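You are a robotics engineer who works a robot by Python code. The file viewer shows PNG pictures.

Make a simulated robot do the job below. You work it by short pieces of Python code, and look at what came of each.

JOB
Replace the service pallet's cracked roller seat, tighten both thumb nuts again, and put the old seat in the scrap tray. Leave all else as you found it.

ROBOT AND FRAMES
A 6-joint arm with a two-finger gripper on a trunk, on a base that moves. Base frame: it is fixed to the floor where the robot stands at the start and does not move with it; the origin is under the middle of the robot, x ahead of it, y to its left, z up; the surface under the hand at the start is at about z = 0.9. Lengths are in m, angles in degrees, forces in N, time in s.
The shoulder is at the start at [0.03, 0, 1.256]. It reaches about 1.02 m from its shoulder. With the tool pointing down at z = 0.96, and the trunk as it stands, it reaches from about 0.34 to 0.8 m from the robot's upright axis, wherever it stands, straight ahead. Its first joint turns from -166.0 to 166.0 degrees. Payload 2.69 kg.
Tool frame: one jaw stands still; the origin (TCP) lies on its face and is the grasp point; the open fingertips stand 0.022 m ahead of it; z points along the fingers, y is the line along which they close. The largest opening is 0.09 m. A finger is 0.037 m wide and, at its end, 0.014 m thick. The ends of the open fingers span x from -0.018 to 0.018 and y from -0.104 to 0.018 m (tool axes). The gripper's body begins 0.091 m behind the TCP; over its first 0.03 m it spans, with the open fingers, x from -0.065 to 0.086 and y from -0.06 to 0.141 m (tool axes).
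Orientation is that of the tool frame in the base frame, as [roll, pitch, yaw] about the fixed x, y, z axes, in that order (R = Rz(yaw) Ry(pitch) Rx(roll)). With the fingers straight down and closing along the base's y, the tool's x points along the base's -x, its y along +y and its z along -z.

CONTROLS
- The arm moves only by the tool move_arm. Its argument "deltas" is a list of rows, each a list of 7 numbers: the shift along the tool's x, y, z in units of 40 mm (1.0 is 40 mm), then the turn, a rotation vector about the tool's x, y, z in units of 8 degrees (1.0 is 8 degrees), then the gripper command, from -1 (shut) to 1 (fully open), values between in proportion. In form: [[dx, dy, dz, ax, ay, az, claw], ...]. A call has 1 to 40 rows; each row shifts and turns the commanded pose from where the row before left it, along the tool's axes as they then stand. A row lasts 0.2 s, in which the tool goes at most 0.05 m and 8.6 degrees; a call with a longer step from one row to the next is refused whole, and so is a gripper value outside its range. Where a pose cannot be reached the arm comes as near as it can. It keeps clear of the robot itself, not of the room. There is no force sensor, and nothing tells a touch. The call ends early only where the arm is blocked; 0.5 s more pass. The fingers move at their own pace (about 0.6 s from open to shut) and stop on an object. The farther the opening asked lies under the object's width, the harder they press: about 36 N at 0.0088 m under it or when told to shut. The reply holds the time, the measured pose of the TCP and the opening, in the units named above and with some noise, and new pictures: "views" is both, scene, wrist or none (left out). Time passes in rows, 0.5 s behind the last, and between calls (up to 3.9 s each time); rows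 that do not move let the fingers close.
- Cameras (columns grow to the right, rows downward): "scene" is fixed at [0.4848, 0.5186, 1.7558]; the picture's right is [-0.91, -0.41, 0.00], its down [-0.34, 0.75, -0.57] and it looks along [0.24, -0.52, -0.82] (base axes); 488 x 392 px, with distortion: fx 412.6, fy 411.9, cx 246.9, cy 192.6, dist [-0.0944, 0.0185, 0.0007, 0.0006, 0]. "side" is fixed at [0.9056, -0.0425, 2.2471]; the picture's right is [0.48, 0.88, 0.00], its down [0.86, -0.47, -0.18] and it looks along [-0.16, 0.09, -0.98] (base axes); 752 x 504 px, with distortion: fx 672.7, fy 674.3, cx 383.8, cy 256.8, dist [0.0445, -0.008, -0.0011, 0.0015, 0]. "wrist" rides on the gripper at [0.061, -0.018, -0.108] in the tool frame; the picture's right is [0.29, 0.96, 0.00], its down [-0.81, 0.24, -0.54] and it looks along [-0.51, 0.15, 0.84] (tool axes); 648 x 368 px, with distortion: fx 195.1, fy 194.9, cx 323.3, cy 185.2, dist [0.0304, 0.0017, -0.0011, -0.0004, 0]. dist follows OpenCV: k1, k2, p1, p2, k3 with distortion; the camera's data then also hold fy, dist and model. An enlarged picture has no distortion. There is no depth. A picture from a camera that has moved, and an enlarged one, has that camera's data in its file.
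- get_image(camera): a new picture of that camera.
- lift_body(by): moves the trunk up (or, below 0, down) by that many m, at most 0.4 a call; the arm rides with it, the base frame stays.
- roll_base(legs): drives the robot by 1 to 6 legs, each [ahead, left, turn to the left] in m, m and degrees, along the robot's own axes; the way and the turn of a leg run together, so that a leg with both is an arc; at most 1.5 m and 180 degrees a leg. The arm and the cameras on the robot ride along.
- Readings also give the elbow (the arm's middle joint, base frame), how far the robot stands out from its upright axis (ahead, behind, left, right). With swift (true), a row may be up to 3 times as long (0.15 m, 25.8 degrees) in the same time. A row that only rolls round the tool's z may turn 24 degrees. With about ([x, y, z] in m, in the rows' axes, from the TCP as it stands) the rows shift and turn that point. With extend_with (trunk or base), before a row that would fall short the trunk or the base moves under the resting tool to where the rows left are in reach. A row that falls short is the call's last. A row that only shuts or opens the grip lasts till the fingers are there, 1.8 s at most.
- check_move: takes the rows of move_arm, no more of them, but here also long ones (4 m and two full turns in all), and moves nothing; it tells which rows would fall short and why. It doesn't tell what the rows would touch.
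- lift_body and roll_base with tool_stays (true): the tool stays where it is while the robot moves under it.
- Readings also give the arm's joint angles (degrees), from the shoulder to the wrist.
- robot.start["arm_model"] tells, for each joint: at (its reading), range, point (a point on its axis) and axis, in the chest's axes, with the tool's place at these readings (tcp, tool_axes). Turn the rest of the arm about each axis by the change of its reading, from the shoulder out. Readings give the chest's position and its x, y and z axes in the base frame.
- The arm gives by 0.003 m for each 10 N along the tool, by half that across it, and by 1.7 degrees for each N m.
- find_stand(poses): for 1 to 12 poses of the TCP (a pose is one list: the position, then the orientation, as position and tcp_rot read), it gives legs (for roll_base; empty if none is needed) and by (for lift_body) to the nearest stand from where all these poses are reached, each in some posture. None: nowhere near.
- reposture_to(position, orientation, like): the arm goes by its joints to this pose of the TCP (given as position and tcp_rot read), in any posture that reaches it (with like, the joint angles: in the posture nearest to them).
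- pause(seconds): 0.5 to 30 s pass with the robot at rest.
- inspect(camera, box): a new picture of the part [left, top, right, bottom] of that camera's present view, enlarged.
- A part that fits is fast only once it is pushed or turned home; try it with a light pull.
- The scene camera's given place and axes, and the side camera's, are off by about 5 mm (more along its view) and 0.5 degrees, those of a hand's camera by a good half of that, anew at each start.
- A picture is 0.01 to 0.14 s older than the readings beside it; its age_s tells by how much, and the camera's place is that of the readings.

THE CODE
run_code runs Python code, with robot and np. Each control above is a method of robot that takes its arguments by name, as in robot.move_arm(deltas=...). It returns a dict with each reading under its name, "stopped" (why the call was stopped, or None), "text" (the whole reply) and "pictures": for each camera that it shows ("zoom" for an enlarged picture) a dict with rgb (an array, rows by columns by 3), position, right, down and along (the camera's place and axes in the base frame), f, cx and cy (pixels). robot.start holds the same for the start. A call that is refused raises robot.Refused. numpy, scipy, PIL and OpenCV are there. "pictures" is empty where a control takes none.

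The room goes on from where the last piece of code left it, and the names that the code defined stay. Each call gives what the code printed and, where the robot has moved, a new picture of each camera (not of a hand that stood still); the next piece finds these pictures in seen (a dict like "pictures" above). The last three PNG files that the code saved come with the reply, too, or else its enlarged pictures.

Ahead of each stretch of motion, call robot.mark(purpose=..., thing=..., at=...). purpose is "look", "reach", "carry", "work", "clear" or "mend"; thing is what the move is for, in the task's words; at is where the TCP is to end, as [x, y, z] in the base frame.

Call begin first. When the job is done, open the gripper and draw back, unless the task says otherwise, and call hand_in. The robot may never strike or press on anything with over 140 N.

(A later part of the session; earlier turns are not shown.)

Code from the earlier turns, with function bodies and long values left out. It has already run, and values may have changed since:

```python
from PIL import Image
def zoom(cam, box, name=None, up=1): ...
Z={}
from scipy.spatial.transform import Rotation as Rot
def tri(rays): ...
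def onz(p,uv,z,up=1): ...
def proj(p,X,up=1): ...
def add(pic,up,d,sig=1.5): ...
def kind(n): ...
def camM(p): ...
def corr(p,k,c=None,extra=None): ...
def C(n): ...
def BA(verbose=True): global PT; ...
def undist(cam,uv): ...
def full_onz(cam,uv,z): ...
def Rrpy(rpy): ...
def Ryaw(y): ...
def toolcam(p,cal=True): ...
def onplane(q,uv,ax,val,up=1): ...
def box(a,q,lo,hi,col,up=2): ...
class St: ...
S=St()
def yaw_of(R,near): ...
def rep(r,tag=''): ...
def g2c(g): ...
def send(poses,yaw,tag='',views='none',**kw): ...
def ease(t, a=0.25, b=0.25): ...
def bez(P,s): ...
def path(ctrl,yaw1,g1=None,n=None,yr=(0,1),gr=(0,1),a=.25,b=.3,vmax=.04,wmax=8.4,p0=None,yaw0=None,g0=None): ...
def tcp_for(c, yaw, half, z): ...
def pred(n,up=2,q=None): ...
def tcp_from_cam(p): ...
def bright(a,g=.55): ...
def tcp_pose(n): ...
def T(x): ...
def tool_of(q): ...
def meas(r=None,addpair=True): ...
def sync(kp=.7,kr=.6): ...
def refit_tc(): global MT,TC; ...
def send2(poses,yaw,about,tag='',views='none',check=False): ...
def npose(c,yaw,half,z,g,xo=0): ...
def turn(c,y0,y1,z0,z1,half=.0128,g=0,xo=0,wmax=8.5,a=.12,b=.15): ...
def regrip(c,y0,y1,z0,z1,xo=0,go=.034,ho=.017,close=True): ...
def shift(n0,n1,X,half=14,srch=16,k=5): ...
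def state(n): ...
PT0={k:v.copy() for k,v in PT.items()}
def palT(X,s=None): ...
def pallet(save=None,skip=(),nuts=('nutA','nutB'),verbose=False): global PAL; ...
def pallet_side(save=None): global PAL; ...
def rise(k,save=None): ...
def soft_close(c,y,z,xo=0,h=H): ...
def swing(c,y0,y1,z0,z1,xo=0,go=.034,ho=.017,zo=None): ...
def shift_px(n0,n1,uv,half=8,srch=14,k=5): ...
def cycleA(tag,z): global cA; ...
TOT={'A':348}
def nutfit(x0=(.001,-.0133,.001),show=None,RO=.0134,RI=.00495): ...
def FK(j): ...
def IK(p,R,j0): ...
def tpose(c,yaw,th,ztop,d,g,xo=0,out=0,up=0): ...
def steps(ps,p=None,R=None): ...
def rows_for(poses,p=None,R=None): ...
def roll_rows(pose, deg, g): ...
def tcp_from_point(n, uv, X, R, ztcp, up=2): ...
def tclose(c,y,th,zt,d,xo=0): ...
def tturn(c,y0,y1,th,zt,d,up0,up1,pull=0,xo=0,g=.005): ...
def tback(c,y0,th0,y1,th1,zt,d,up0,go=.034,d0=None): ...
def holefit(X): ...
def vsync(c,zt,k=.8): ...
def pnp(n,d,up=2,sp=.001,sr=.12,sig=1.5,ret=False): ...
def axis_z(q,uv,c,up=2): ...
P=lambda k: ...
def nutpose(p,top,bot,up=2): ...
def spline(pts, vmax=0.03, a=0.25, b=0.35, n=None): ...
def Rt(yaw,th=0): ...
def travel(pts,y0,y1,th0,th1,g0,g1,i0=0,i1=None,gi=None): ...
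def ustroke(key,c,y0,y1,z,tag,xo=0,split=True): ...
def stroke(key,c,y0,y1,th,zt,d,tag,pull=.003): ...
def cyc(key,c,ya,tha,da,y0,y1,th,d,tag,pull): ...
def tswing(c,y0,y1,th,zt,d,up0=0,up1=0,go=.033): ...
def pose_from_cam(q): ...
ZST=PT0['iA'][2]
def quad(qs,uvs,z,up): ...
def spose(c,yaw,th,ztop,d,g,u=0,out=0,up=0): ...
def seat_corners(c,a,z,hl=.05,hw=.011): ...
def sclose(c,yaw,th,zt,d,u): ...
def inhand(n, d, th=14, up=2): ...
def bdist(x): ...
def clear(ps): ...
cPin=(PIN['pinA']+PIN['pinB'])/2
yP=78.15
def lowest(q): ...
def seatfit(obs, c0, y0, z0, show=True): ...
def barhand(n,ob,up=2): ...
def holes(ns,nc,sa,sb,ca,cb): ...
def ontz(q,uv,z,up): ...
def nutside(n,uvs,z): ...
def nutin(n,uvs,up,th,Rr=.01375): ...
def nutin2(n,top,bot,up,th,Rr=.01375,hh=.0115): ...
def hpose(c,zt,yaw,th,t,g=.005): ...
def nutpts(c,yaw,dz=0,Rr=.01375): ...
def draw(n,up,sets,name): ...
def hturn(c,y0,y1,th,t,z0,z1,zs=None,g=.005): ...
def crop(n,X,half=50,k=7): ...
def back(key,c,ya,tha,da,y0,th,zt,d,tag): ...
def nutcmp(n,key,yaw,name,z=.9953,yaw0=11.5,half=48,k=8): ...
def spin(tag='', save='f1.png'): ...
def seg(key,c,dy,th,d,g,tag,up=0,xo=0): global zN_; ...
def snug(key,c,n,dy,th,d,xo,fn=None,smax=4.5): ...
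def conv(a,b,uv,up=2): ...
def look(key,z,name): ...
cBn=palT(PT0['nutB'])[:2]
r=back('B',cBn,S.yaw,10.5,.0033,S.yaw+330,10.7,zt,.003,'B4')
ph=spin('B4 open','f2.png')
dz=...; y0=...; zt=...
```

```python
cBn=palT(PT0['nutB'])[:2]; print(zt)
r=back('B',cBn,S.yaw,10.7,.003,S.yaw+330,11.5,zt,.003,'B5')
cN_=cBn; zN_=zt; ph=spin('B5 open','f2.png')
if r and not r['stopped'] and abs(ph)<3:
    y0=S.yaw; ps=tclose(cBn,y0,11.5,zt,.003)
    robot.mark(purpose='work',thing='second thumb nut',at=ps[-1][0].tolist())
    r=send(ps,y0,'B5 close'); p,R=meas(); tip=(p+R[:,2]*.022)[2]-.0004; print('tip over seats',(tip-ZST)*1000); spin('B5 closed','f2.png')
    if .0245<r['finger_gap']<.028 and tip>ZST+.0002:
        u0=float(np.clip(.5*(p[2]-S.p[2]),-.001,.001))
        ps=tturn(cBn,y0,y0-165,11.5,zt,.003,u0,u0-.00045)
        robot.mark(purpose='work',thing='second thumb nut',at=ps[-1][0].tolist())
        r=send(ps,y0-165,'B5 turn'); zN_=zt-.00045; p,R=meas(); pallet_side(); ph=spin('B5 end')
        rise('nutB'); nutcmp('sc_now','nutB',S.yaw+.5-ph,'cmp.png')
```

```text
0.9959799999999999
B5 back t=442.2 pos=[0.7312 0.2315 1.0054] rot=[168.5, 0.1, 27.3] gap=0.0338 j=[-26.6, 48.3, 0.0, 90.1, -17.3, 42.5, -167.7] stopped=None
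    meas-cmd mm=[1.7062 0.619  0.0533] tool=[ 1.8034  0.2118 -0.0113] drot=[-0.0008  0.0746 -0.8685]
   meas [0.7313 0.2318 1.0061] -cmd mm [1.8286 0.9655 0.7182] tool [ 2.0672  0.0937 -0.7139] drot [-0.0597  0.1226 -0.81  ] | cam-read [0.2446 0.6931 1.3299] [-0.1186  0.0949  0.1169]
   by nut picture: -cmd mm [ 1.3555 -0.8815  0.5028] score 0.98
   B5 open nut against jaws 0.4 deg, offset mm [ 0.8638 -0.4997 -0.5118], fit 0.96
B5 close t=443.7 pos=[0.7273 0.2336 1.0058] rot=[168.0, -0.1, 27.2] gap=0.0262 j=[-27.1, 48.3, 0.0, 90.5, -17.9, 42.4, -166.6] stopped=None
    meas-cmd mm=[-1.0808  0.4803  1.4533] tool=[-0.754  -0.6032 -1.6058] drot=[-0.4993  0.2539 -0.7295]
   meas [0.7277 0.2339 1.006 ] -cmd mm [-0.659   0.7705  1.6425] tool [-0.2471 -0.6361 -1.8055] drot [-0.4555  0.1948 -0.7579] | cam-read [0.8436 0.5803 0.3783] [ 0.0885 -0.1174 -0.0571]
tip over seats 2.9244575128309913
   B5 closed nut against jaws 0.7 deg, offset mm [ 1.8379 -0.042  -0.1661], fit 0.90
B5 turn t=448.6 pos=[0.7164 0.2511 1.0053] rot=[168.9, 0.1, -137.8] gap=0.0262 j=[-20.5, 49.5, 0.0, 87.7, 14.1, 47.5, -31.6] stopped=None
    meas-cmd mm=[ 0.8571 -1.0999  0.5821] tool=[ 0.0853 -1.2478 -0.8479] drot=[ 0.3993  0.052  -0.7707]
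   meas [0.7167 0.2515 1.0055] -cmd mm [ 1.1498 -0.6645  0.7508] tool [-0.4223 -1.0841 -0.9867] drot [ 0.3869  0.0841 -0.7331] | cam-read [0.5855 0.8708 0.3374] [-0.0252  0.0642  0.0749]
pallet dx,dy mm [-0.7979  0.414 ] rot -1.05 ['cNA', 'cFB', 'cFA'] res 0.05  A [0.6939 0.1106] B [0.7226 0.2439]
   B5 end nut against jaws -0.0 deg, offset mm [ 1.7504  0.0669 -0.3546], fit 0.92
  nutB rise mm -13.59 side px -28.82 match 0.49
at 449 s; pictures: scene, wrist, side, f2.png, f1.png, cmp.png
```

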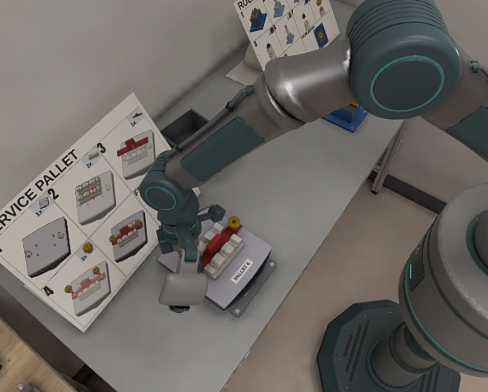

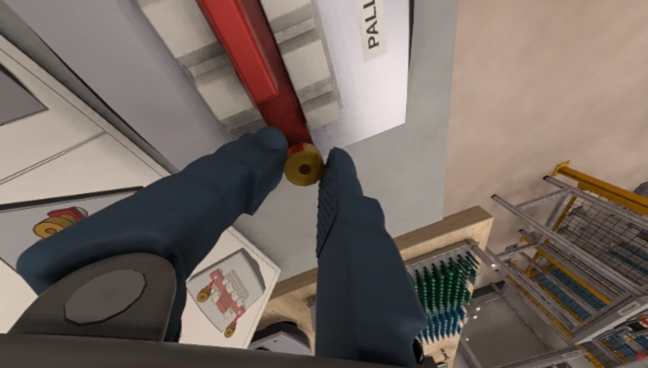

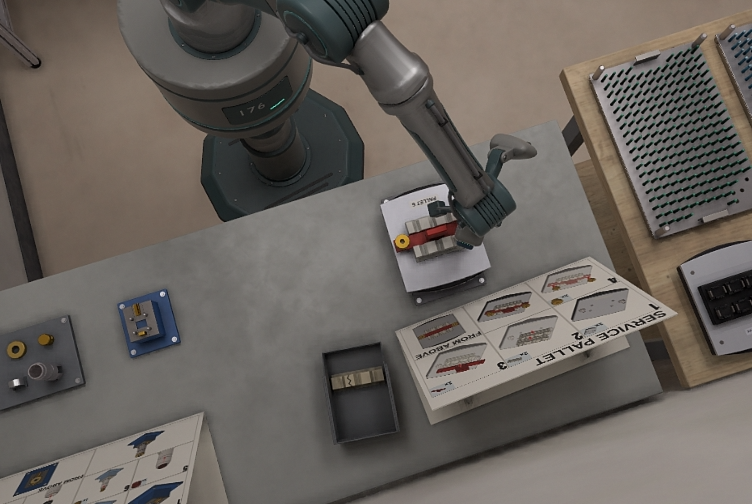

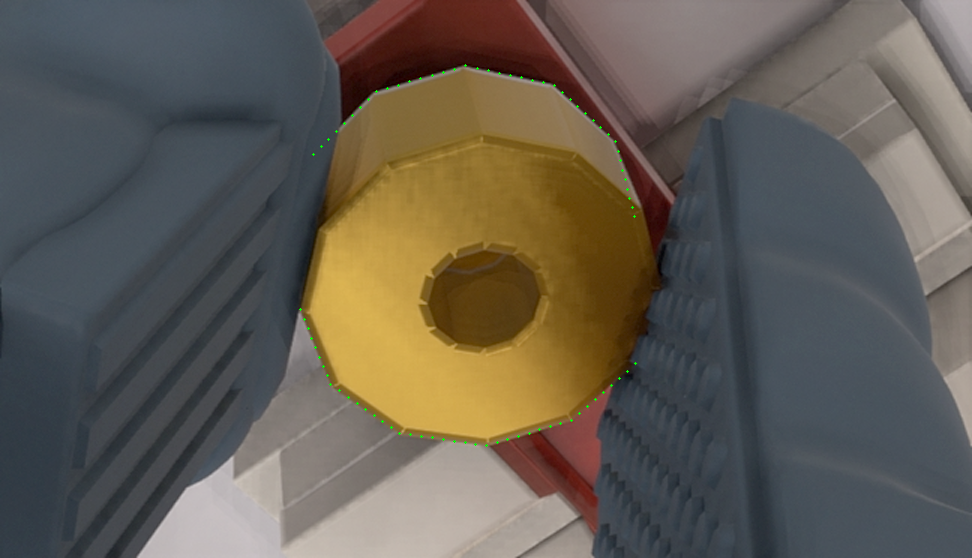

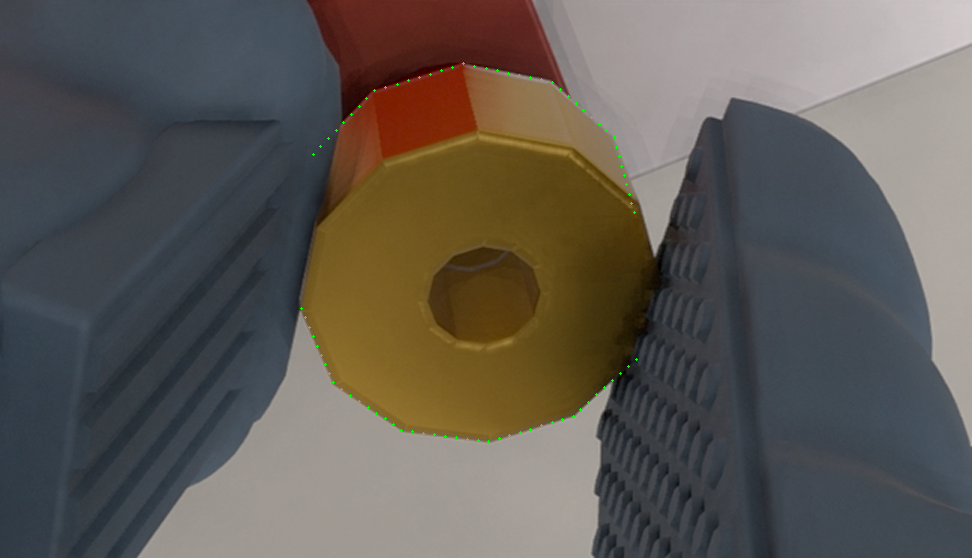

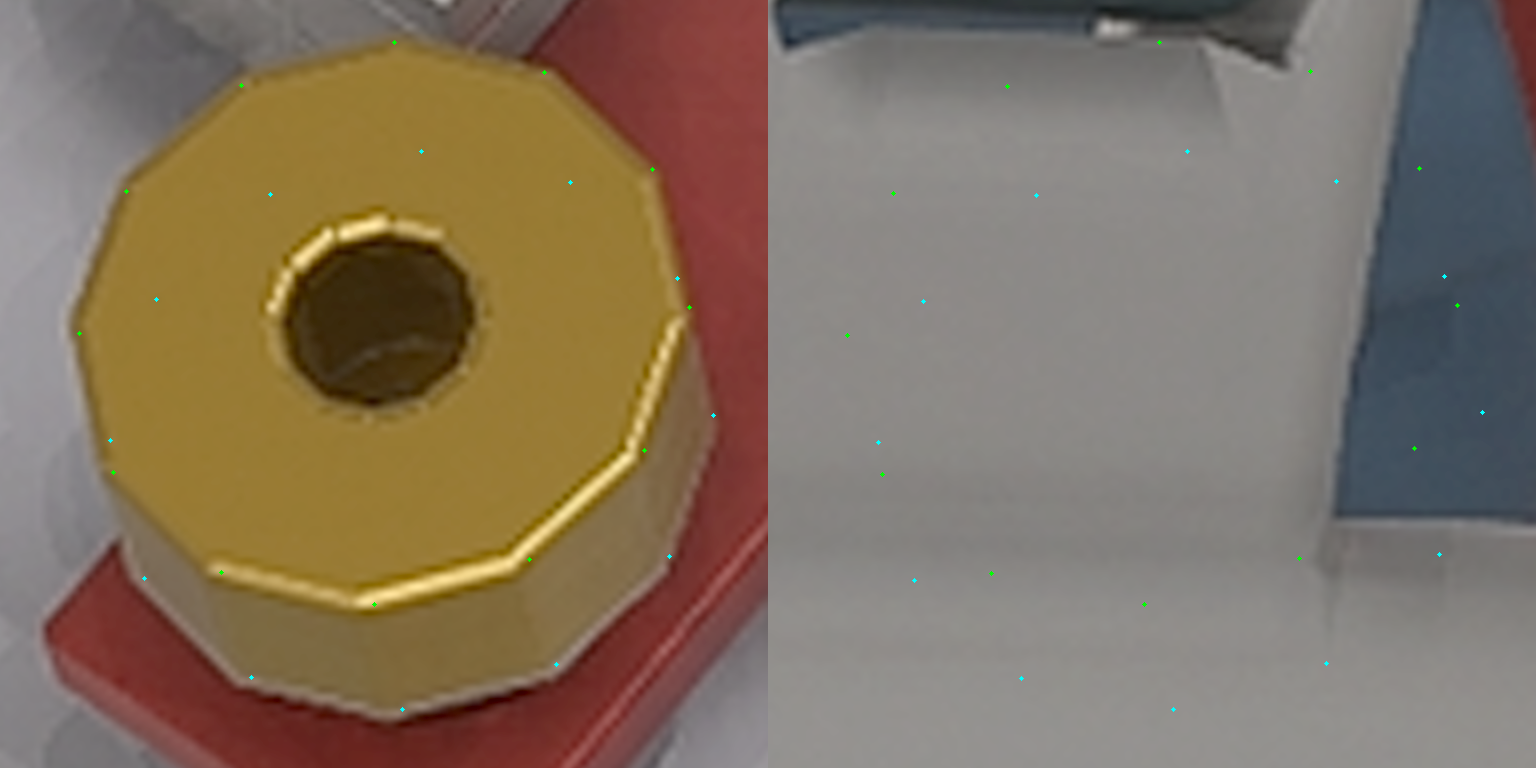

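```python
xoB=.0012; cB2=cBn+Ryaw(S.yaw)[:2,0]*xoB; cN_=cB2; y0=S.yaw
ps=tturn(cB2,y0,y0-92,11.5,zN_,.003,u0,u0-.0002,xo=xoB)
print(steps(ps)[:2],clear(ps))
robot.mark(purpose='work',thing='second thumb nut',at=ps[-1][0].tolist())
r=send(ps,y0-92,'B5 home'); zN_-=.0002; p,R=meas(); pallet_side(); ph=spin('B home')
rise('nutB'); ynB=S.yaw+(-np.degrees(Rot.from_matrix(S.R.T@R).as_rotvec())[2])-ph; nutcmp('sc_now','nutB',ynB,'cmp.png'); print(ynB)
```

```text
[(0.8, 3.8), (1.6, 7.7)] 0.1047759072423087
B5 home t=451.5 pos=[0.7299 0.2498 1.0063] rot=[168.5, 0.0, 130.4] gap=0.0262 j=[-22.5, 44.7, 0.0, 98.1, 7.8, 26.2, 65.4] stopped=None
    meas-cmd mm=[-2.138   0.6493  1.7821] tool=[ 1.8595 -0.8588 -1.9933] drot=[ 0.      0.1926 -0.9465]
   meas [0.7306 0.2502 1.006 ] -cmd mm [-1.434   1.0281  1.4752] tool [ 1.7049 -0.1513 -1.5362] drot [ 0.0203  0.1706 -0.9508] | cam-read [ 1.4081  0.7576 -0.6137] [ 0.0409 -0.0436 -0.0086]
pallet dx,dy mm [-0.7979  0.414 ] rot -1.05 ['cNA', 'cFB', 'cFA'] res 0.05  A [0.6939 0.1106] B [0.7226 0.2439]
   B home nut against jaws 5.8 deg, offset mm [0.2966 0.0837 0.4106], fit 0.89
  nutB rise mm -0.03 side px -0.15 match 0.95
124.53770920126078
at 452 s; pictures: scene, wrist, side, f1.png, cmp.png
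```

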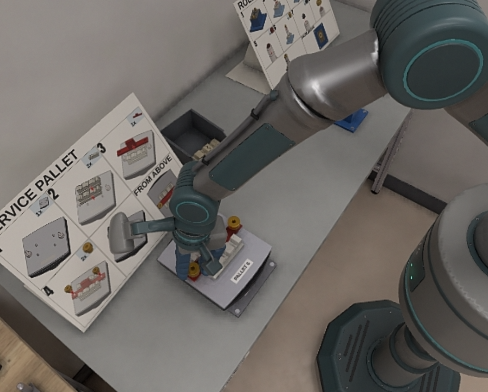

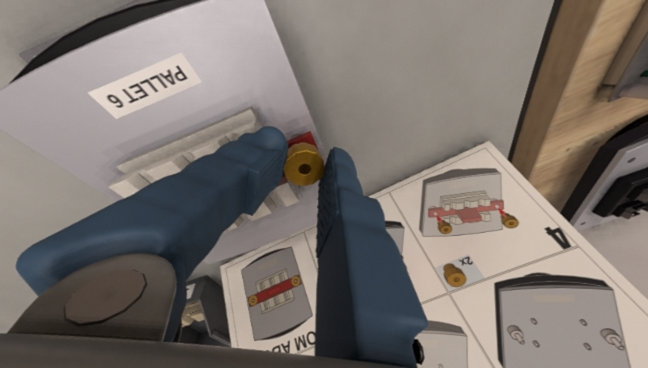

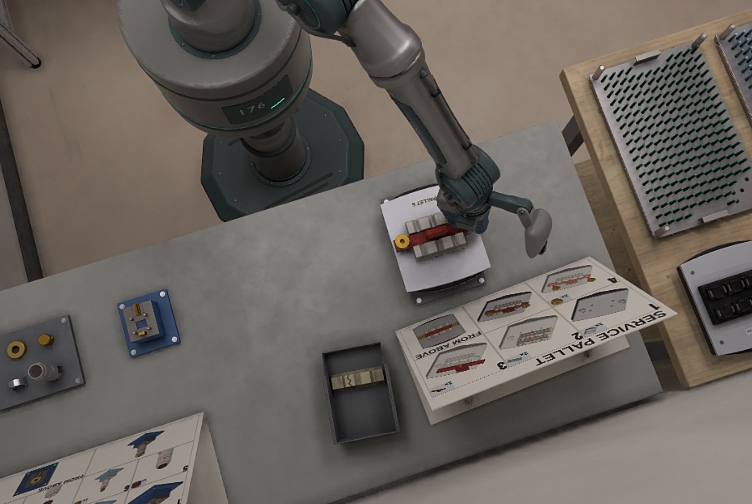

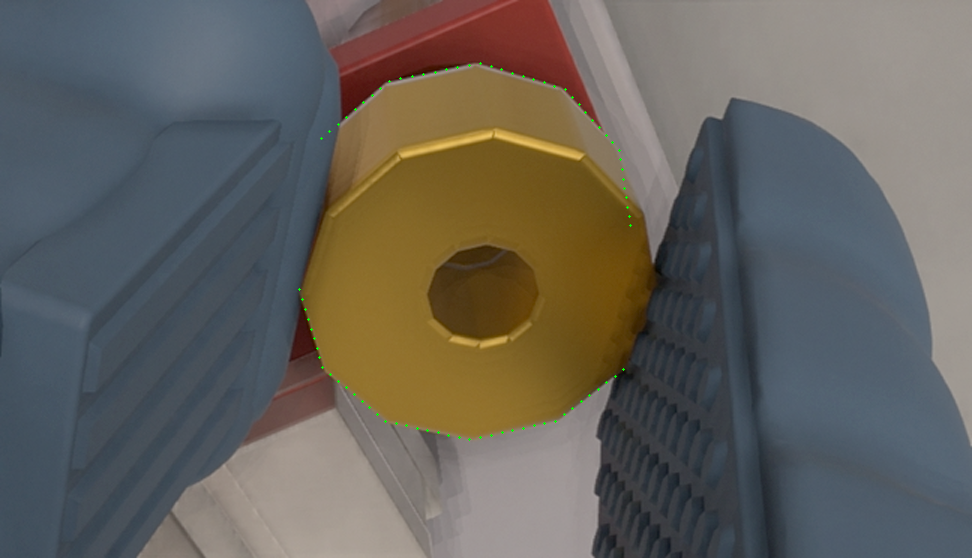

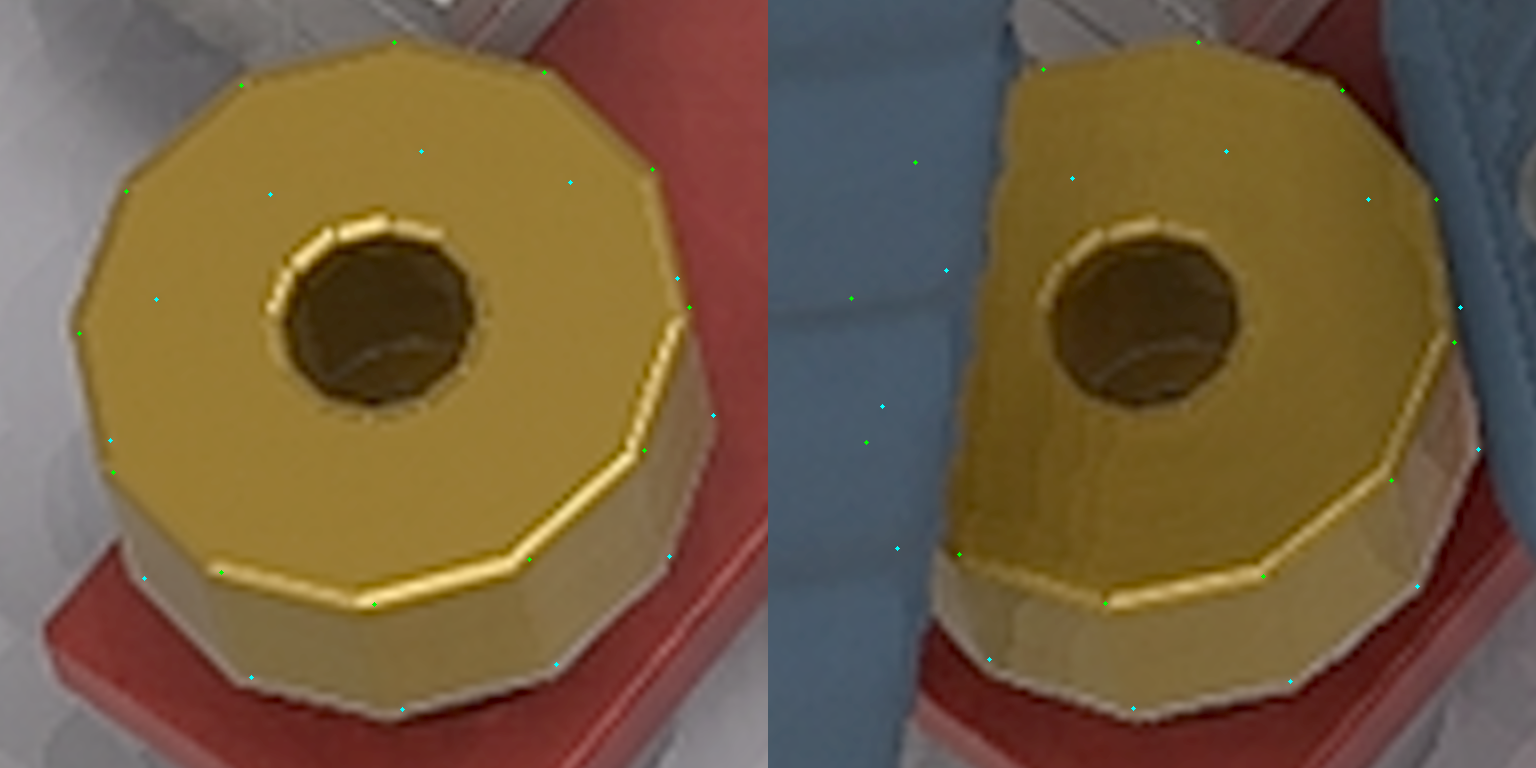

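```python
y0=S.yaw; cB3=palT(PT0['nutB'])[:2]; zt=.9953; ya=ynB-.6
ps=[tpose(cB2,y0,11.5,zN_,.003,.021,xoB,0,u0),tpose(cB2,y0,11.5,zN_,.003,.0315,xoB,.001,u0),tpose(cB3,(y0+ya)/2,11.5,zt,.0035,.0315,.0005,.002,0),tpose(cB3,ya,11.5,zt,.0042,.0315,0,.002,0)]
print(steps(ps))
robot.mark(purpose='work',thing='second thumb nut',at=ps[-1][0].tolist())
r=send(ps,ya,'B6 open'); vsync(cB3,zt); cN_=cB3; zN_=zt; ph=spin('B6 open','f2.png')
```

```text
[(0.0, 0.0), (1.0, 0.0), (2.6, 2.7), (0.7, 2.7)]
B6 open t=452.7 pos=[0.7338 0.2509 1.0027] rot=[168.8, 0.0, 124.5] gap=0.031 j=[-23.0, 45.3, 0.0, 97.4, 4.8, 26.2, 74.2] stopped=None
    meas-cmd mm=[-0.2592 -0.7317  0.1856] tool=[-0.4624 -0.574  -0.3062] drot=[ 0.3     0.1107 -0.5513]
   meas [0.7338 0.2509 1.0035] -cmd mm [-0.3023 -0.6901  0.9524] tool [-0.4038 -0.4334 -1.0601] drot [ 0.2609  0.0785 -0.6684] | cam-read [-0.0863  0.0832  1.5336] [-0.0776 -0.0653 -0.2342]
   by nut picture: -cmd mm [ 1.1928 -0.7068  0.6667] score 0.44
   B6 open nut against jaws -1.8 deg, offset mm [ 1.0065 -0.9557 -0.4659], fit 0.98
at 453 s; pictures: scene, wrist, side, f2.png
```

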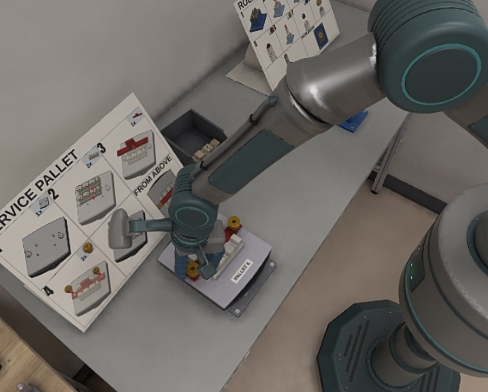

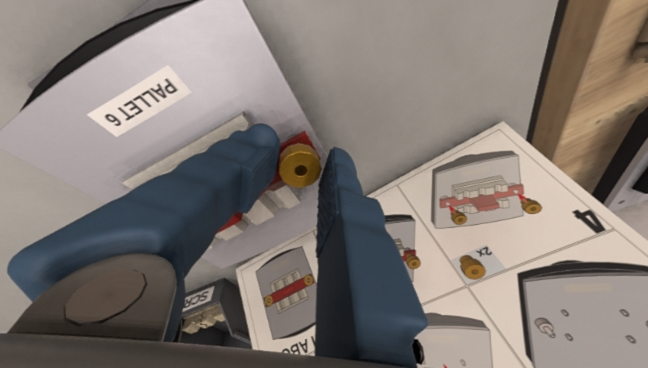

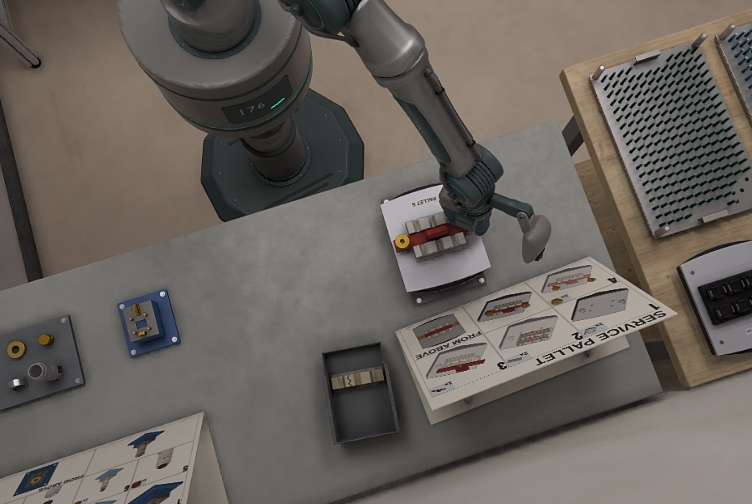

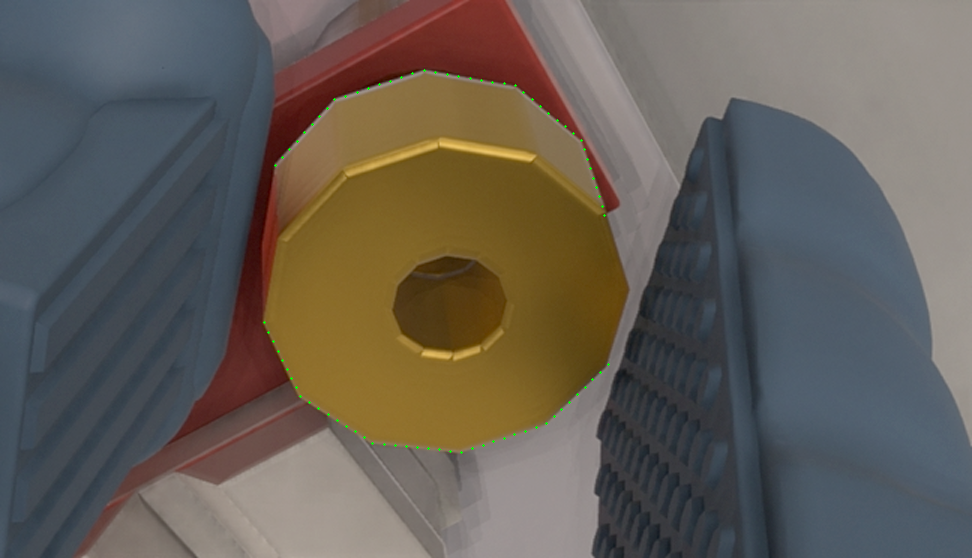

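```python
R0=Ryaw(S.yaw); S.p=S.p-R0@np.array([.0006,-.0008,0]); y0=S.yaw
ps=tclose(cB3,y0,11.5,zt,.0042)
n0=len(ps); ps+=tturn(cB3,y0,y0-30,11.5,zt,.0042,0,0)
robot.mark(purpose='work',thing='second thumb nut',at=ps[-1][0].tolist())
r=send(ps,y0-30,'B6 snug'); p,R=meas(); pallet_side(); ph=spin('B6 end')
ynB2=S.yaw+(-np.degrees(Rot.from_matrix(S.R.T@R).as_rotvec())[2])-ph; print('nut at',ynB2)
rise('nutB'); nutcmp('sc_now','nutB',ynB2,'cmp.png')
```

```text
B6 snug t=456.2 pos=[0.7314 0.2463 1.0032] rot=[168.4, 0.2, 94.9] gap=0.0265 j=[-25.0, 45.2, 0.0, 97.7, -9.3, 26.4, 118.0] stopped=None
    meas-cmd mm=[-2.9876  1.5782  0.6856] tool=[ 1.7796 -2.6779 -1.2445] drot=[-0.1017 -0.0033 -0.9828]
   meas [0.7322 0.2463 1.0037] -cmd mm [-2.2138  1.5292  1.2112] tool [ 1.6776 -1.8198 -1.6062] drot [-0.1001  0.038  -0.9586] | cam-read [ 1.5478 -0.098   1.0511] [0.0025 0.0824 0.0485]
pallet dx,dy mm [-0.789   0.3911] rot -1.06 ['cNA', 'cFA'] res 0.04  A [0.6939 0.1106] B [0.7226 0.2439]
   B6 end nut against jaws 1.4 deg, offset mm [-0.7152 -0.122  -0.1087], fit 0.91
nut at 93.46129731408222
  nutB rise mm -0.22 side px 0.43 match 0.76
at 456 s; pictures: scene, wrist, side, f1.png, cmp.png
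```

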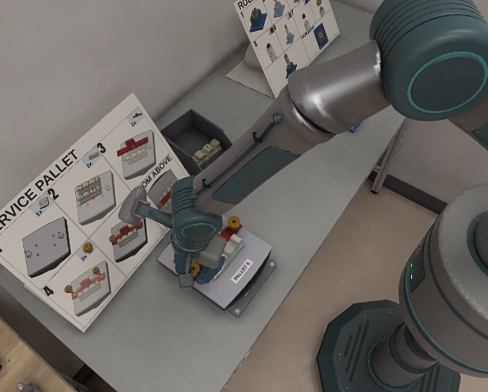

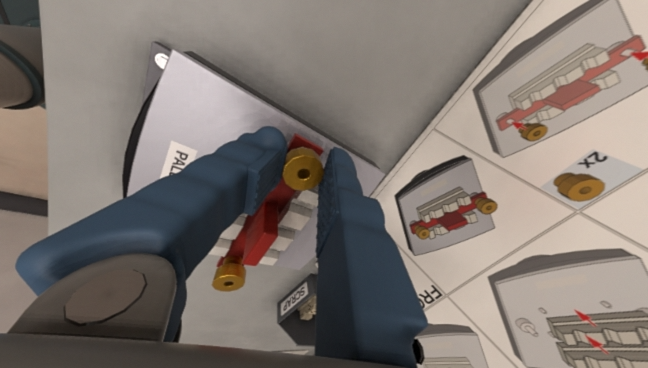

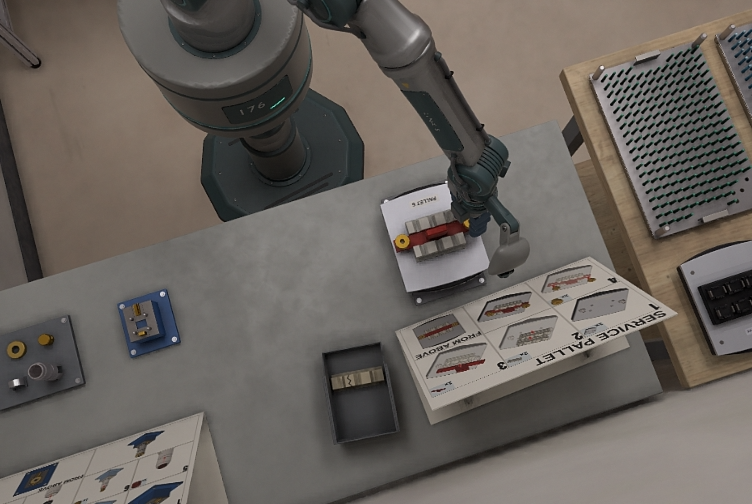

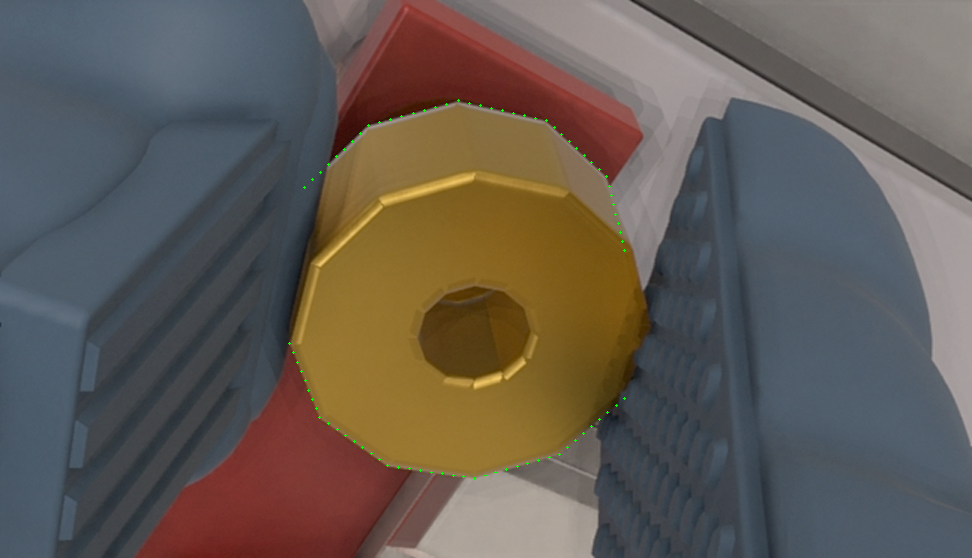

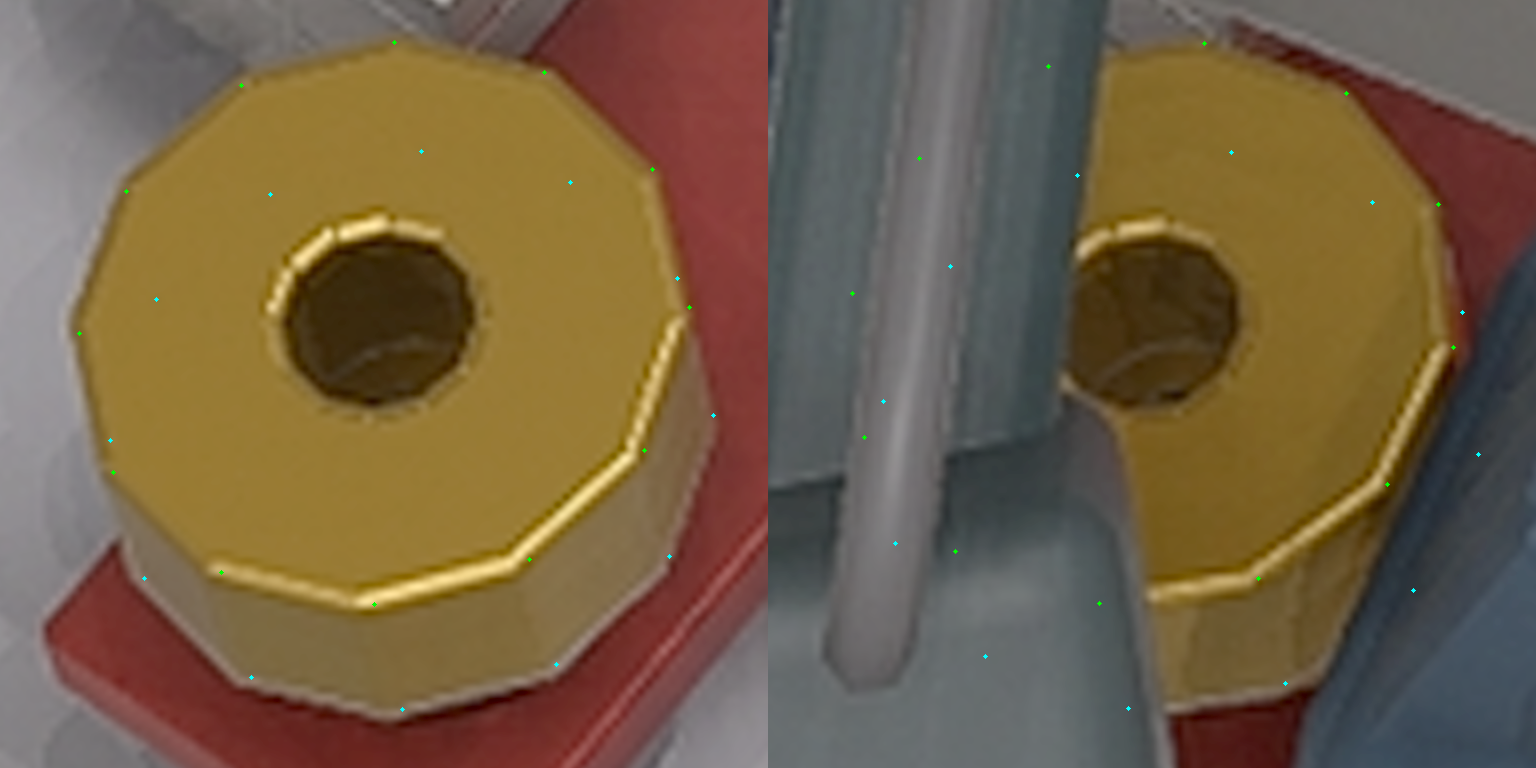

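```python
y0=S.yaw
rel=[tpose(cB3,y0,11.5,zt,.0042,.022,0,-.0008,.0005),tpose(cB3,y0,11.5,zt,.0042,.032,0,-.0003,.0005),tpose(cB3,y0,11.5,zt,.0042,.033,0,.002,.003)]
a0=rel[-1][0]; end=np.array([.60,.03,1.13])
pts=spline([a0,a0+[0,0,.05],a0+[0,0,.085],a0+[-.02,-.03,.11],end+[.03,.06,0],end],vmax=.033,a=.3,b=.35)
tr=travel(pts,y0,y0+15,11.5,0,.033,.09,i0=4,gi=(4,9))
ps=rel+tr
for q in ps: print(np.round(q[0],4),round(q[2],3))
print(steps(ps),clear(ps)); ck=robot.check_move(deltas=rows_for(ps))['text']; print(ck)
if 'every row' in ck:
    robot.mark(purpose='clear',thing='second thumb nut',at=end.tolist())
    r=send(ps,y0+15,'draw back'); pallet_side()
    rise('nutA'); rise('nutB','sc_end.png'); Z['sc_end']=Z['sc_now']
    Z['si_end']=zoom('side',[380,195,505,279],'si_end.png',2)
```

```text
[0.7336 0.2447 1.003 ] 0.022
[0.7341 0.2447 1.003 ] 0.032
[0.7364 0.2449 1.0055] 0.033
[0.7364 0.2449 1.0091] 0.033
[0.7363 0.2448 1.0197] 0.033
[0.7358 0.244  1.0374] 0.033
[0.7325 0.239  1.0613] 0.033
[0.7215 0.2229 1.085 ] 0.042
[0.706  0.1997 1.1001] 0.052
[0.6892 0.1744 1.1099] 0.062
[0.6721 0.1484 1.1169] 0.071
[0.6549 0.122  1.1219] 0.08
[0.6381 0.0955 1.1257] 0.09
[0.6238 0.0723 1.128 ] 0.09
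[0.6131 0.054  1.1293] 0.09
[0.6056 0.0408 1.1298] 0.09
[0.6014 0.0327 1.13  ] 0.09
[0.6  0.03 1.13] 0.09
[(0.9, 0.0), (0.5, 0.0), (3.4, 0.0), (3.5, 0.0), (10.6, 0.0), (17.7, 0.0), (24.7, 0.0), (30.7, 1.0), (31.8, 1.9), (31.9, 1.9), (31.9, 1.9), (31.9, 1.9), (31.7, 1.9), (27.3, 1.9), (21.3, 1.9), (15.2, 1.9), (9.1, 1.9), (3.0, 1.0)] 0.08140004001227015
every row is in reach
draw back t=460.9 pos=[0.5986 0.0296 1.1301] rot=[180.0, 0.1, 109.5] gap=0.0898 j=[-3.9, 18.0, 0.0, 121.9, 0.0, 40.0, 74.5] stopped=None
    meas-cmd mm=[-1.4 -0.4  0.1] tool=[ 0.076 -1.454 -0.1  ] drot=[-0.0005 -0.1    -0.5623]
pallet dx,dy mm [-0.9105  0.3616] rot -0.91 ['cNB', 'cFB', 'cFA'] res 0.01  A [0.6939 0.1105] B [0.7223 0.2439]
  nutA rise mm -0.20 side px 0.02 match 0.94
  nutB rise mm -0.21 side px 0.11 match 0.96
at 461 s; pictures: scene, wrist, side, sc_end.png, si_end.png
```

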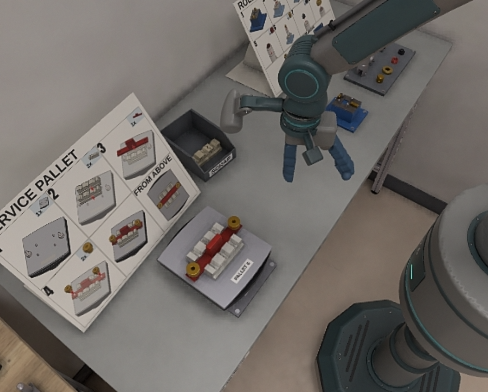

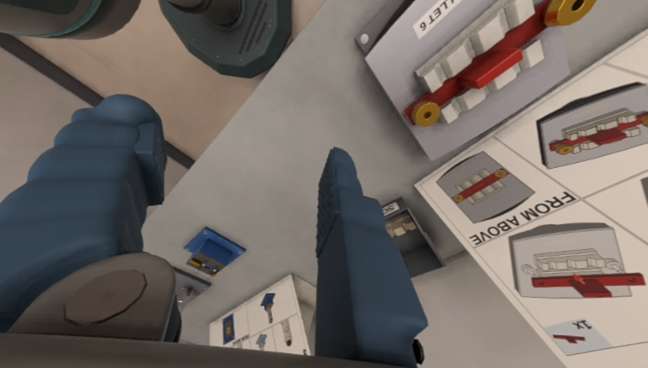

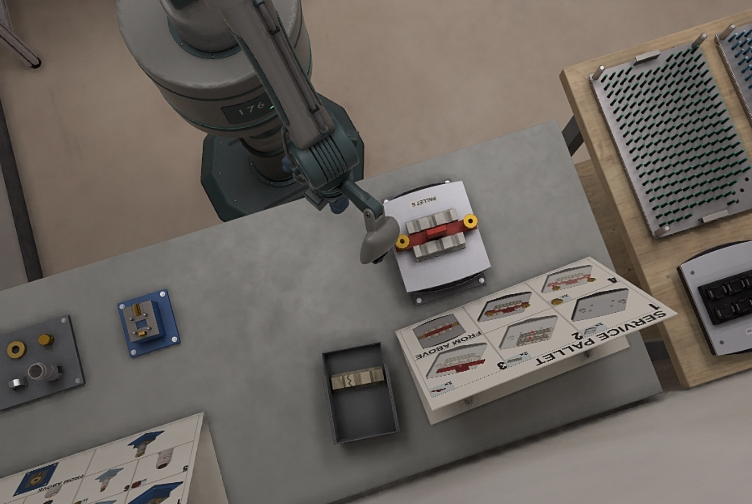

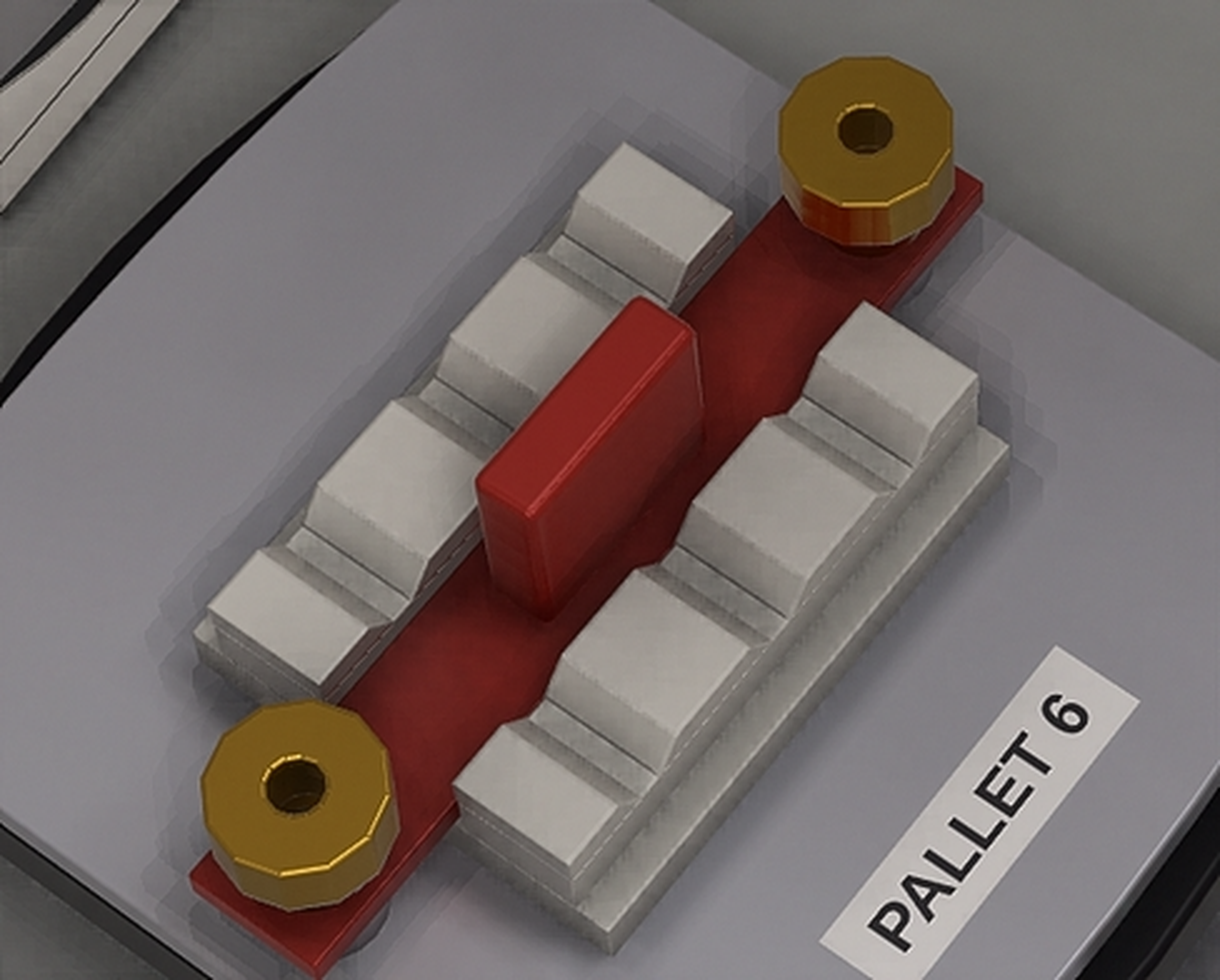

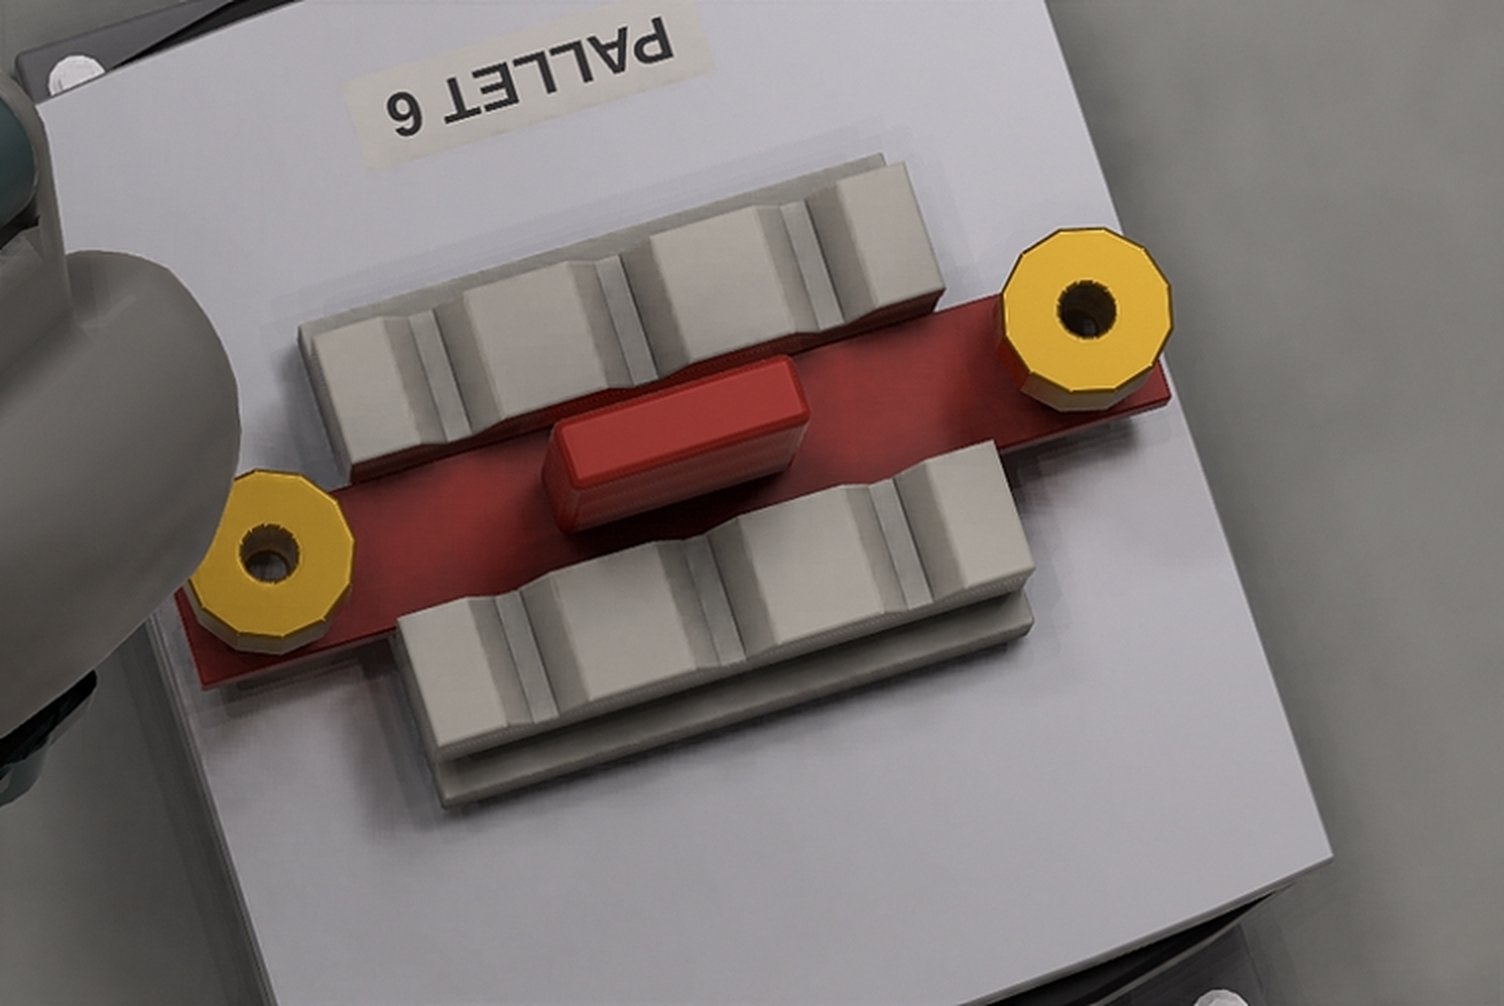

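```python
Z['sc_end2']=zoom('scene',[175,212,256,282])
q=C('sc_p'); u=(proj(q,PT0['nutA']+[0,0,.001])-proj(q,PT0['nutA']))[0]
for n in ('sc_end','sc_end2'):
    for k,h in (('nutA',14),('nutB',15),('lab1',12),('lab2',12)):
        s,v=shift('sc_p',n,PT0[k],h,8,20); e=s-(proj(q,palT(PT0[k]))-proj(q,PT0[k]))[0]; print(n,k,'height change mm',round(float(e@u/(u@u)),2),v)
xn=seatfit([(C('si_end'),2,{'oA':(314,338),'iA':(351,465),'foA':(299,328),'oB':(903,162),'iB':(945,288),'foB':(882,153)},1.5),(C('sc_end'),2.5,{'oB':(571,866),'iB':(452,786),'foB':(610,928),'boB':(612,955),'oA':(978,376),'iA':(864,302),'foA':(1009,443)},1.5)],cPin+[0,.0005,0],yP,ZST)
a=robot.start['pictures']['side']['rgb'] if 'side' in robot.start['pictures'] else None
b=robot.get_image(camera='side')['pictures']['side']['rgb']
a2=robot.start['pictures']['scene']['rgb']; b2=robot.get_image(camera='scene')['pictures']['scene']['rgb']
if a is not None: Image.fromarray(np.hstack([a,b])).save('cmp_side.png')
Image.fromarray(np.hstack([a2,b2])).resize((1464,588),Image.LANCZOS).save('cmp_scene.png')
Z['sc_tr']=zoom('scene',[155,100,245,185],'sc_tr.png',1.5)
```

```text
sc_end nutA height change mm -0.24 0.94
sc_end nutB height change mm -0.21 0.96
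sc_end lab1 height change mm -0.07 1.0
sc_end lab2 height change mm -0.13 1.0
sc_end2 nutA height change mm -0.24 0.94
sc_end2 nutB height change mm -0.21 0.96
sc_end2 lab1 height change mm -0.07 1.0
sc_end2 lab2 height change mm -0.13 1.0
seat [0.6848 0.1824 0.9811] rel mm [ 0.28 -0.04  0.01] rot deg [-0.76 -0.1   0.14] res [-0.9 -0.1  1.6  0.  -0.1 -0.3 -0.   0.   0.3  0.1 -0.2  0.7 -0.2 -0.5  1.3 -2.2 -0.6  2.3  0.5  1.1 -0.2 -0.6 -0.2 -0.8  0.   0.7]
at 461 s; pictures: cmp_side.png, cmp_scene.png, sc_tr.png
```

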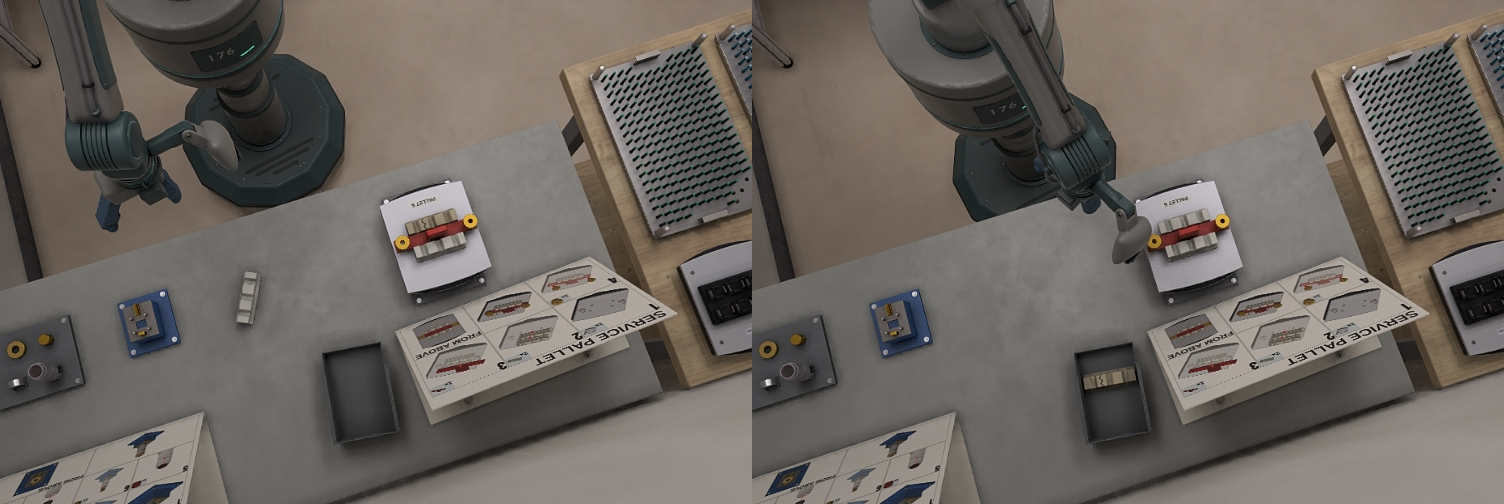

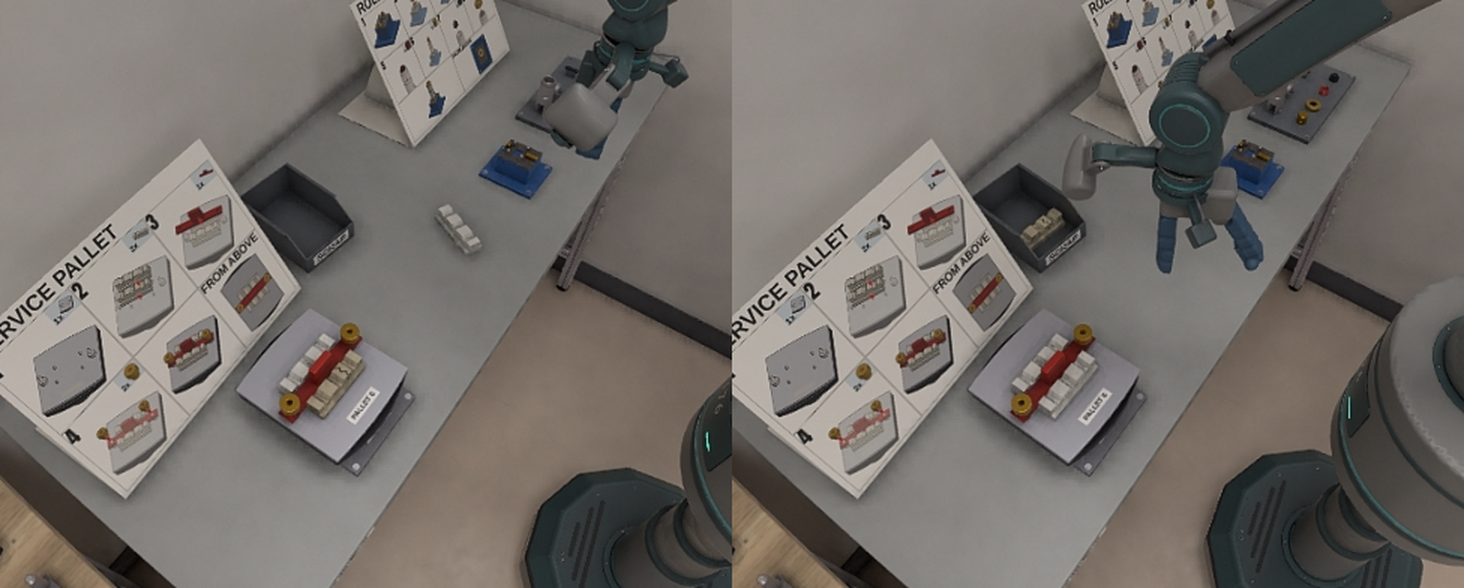

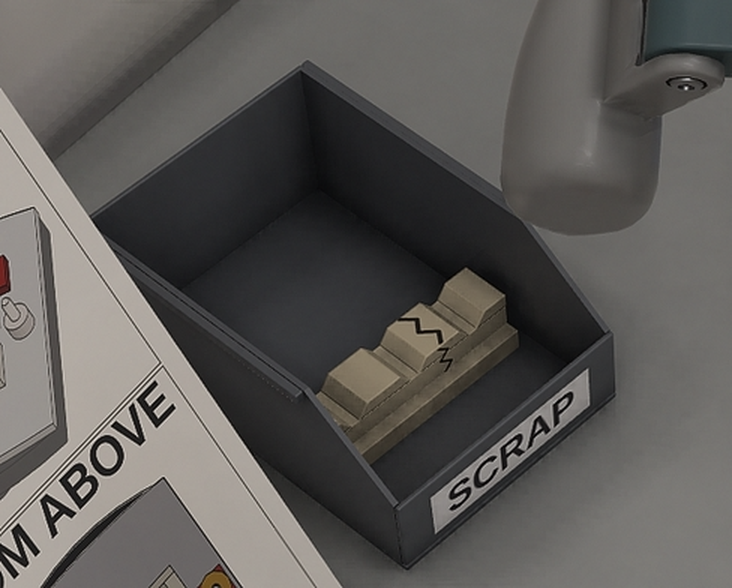

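Request:
hand_in()

```text
Handed in.
```

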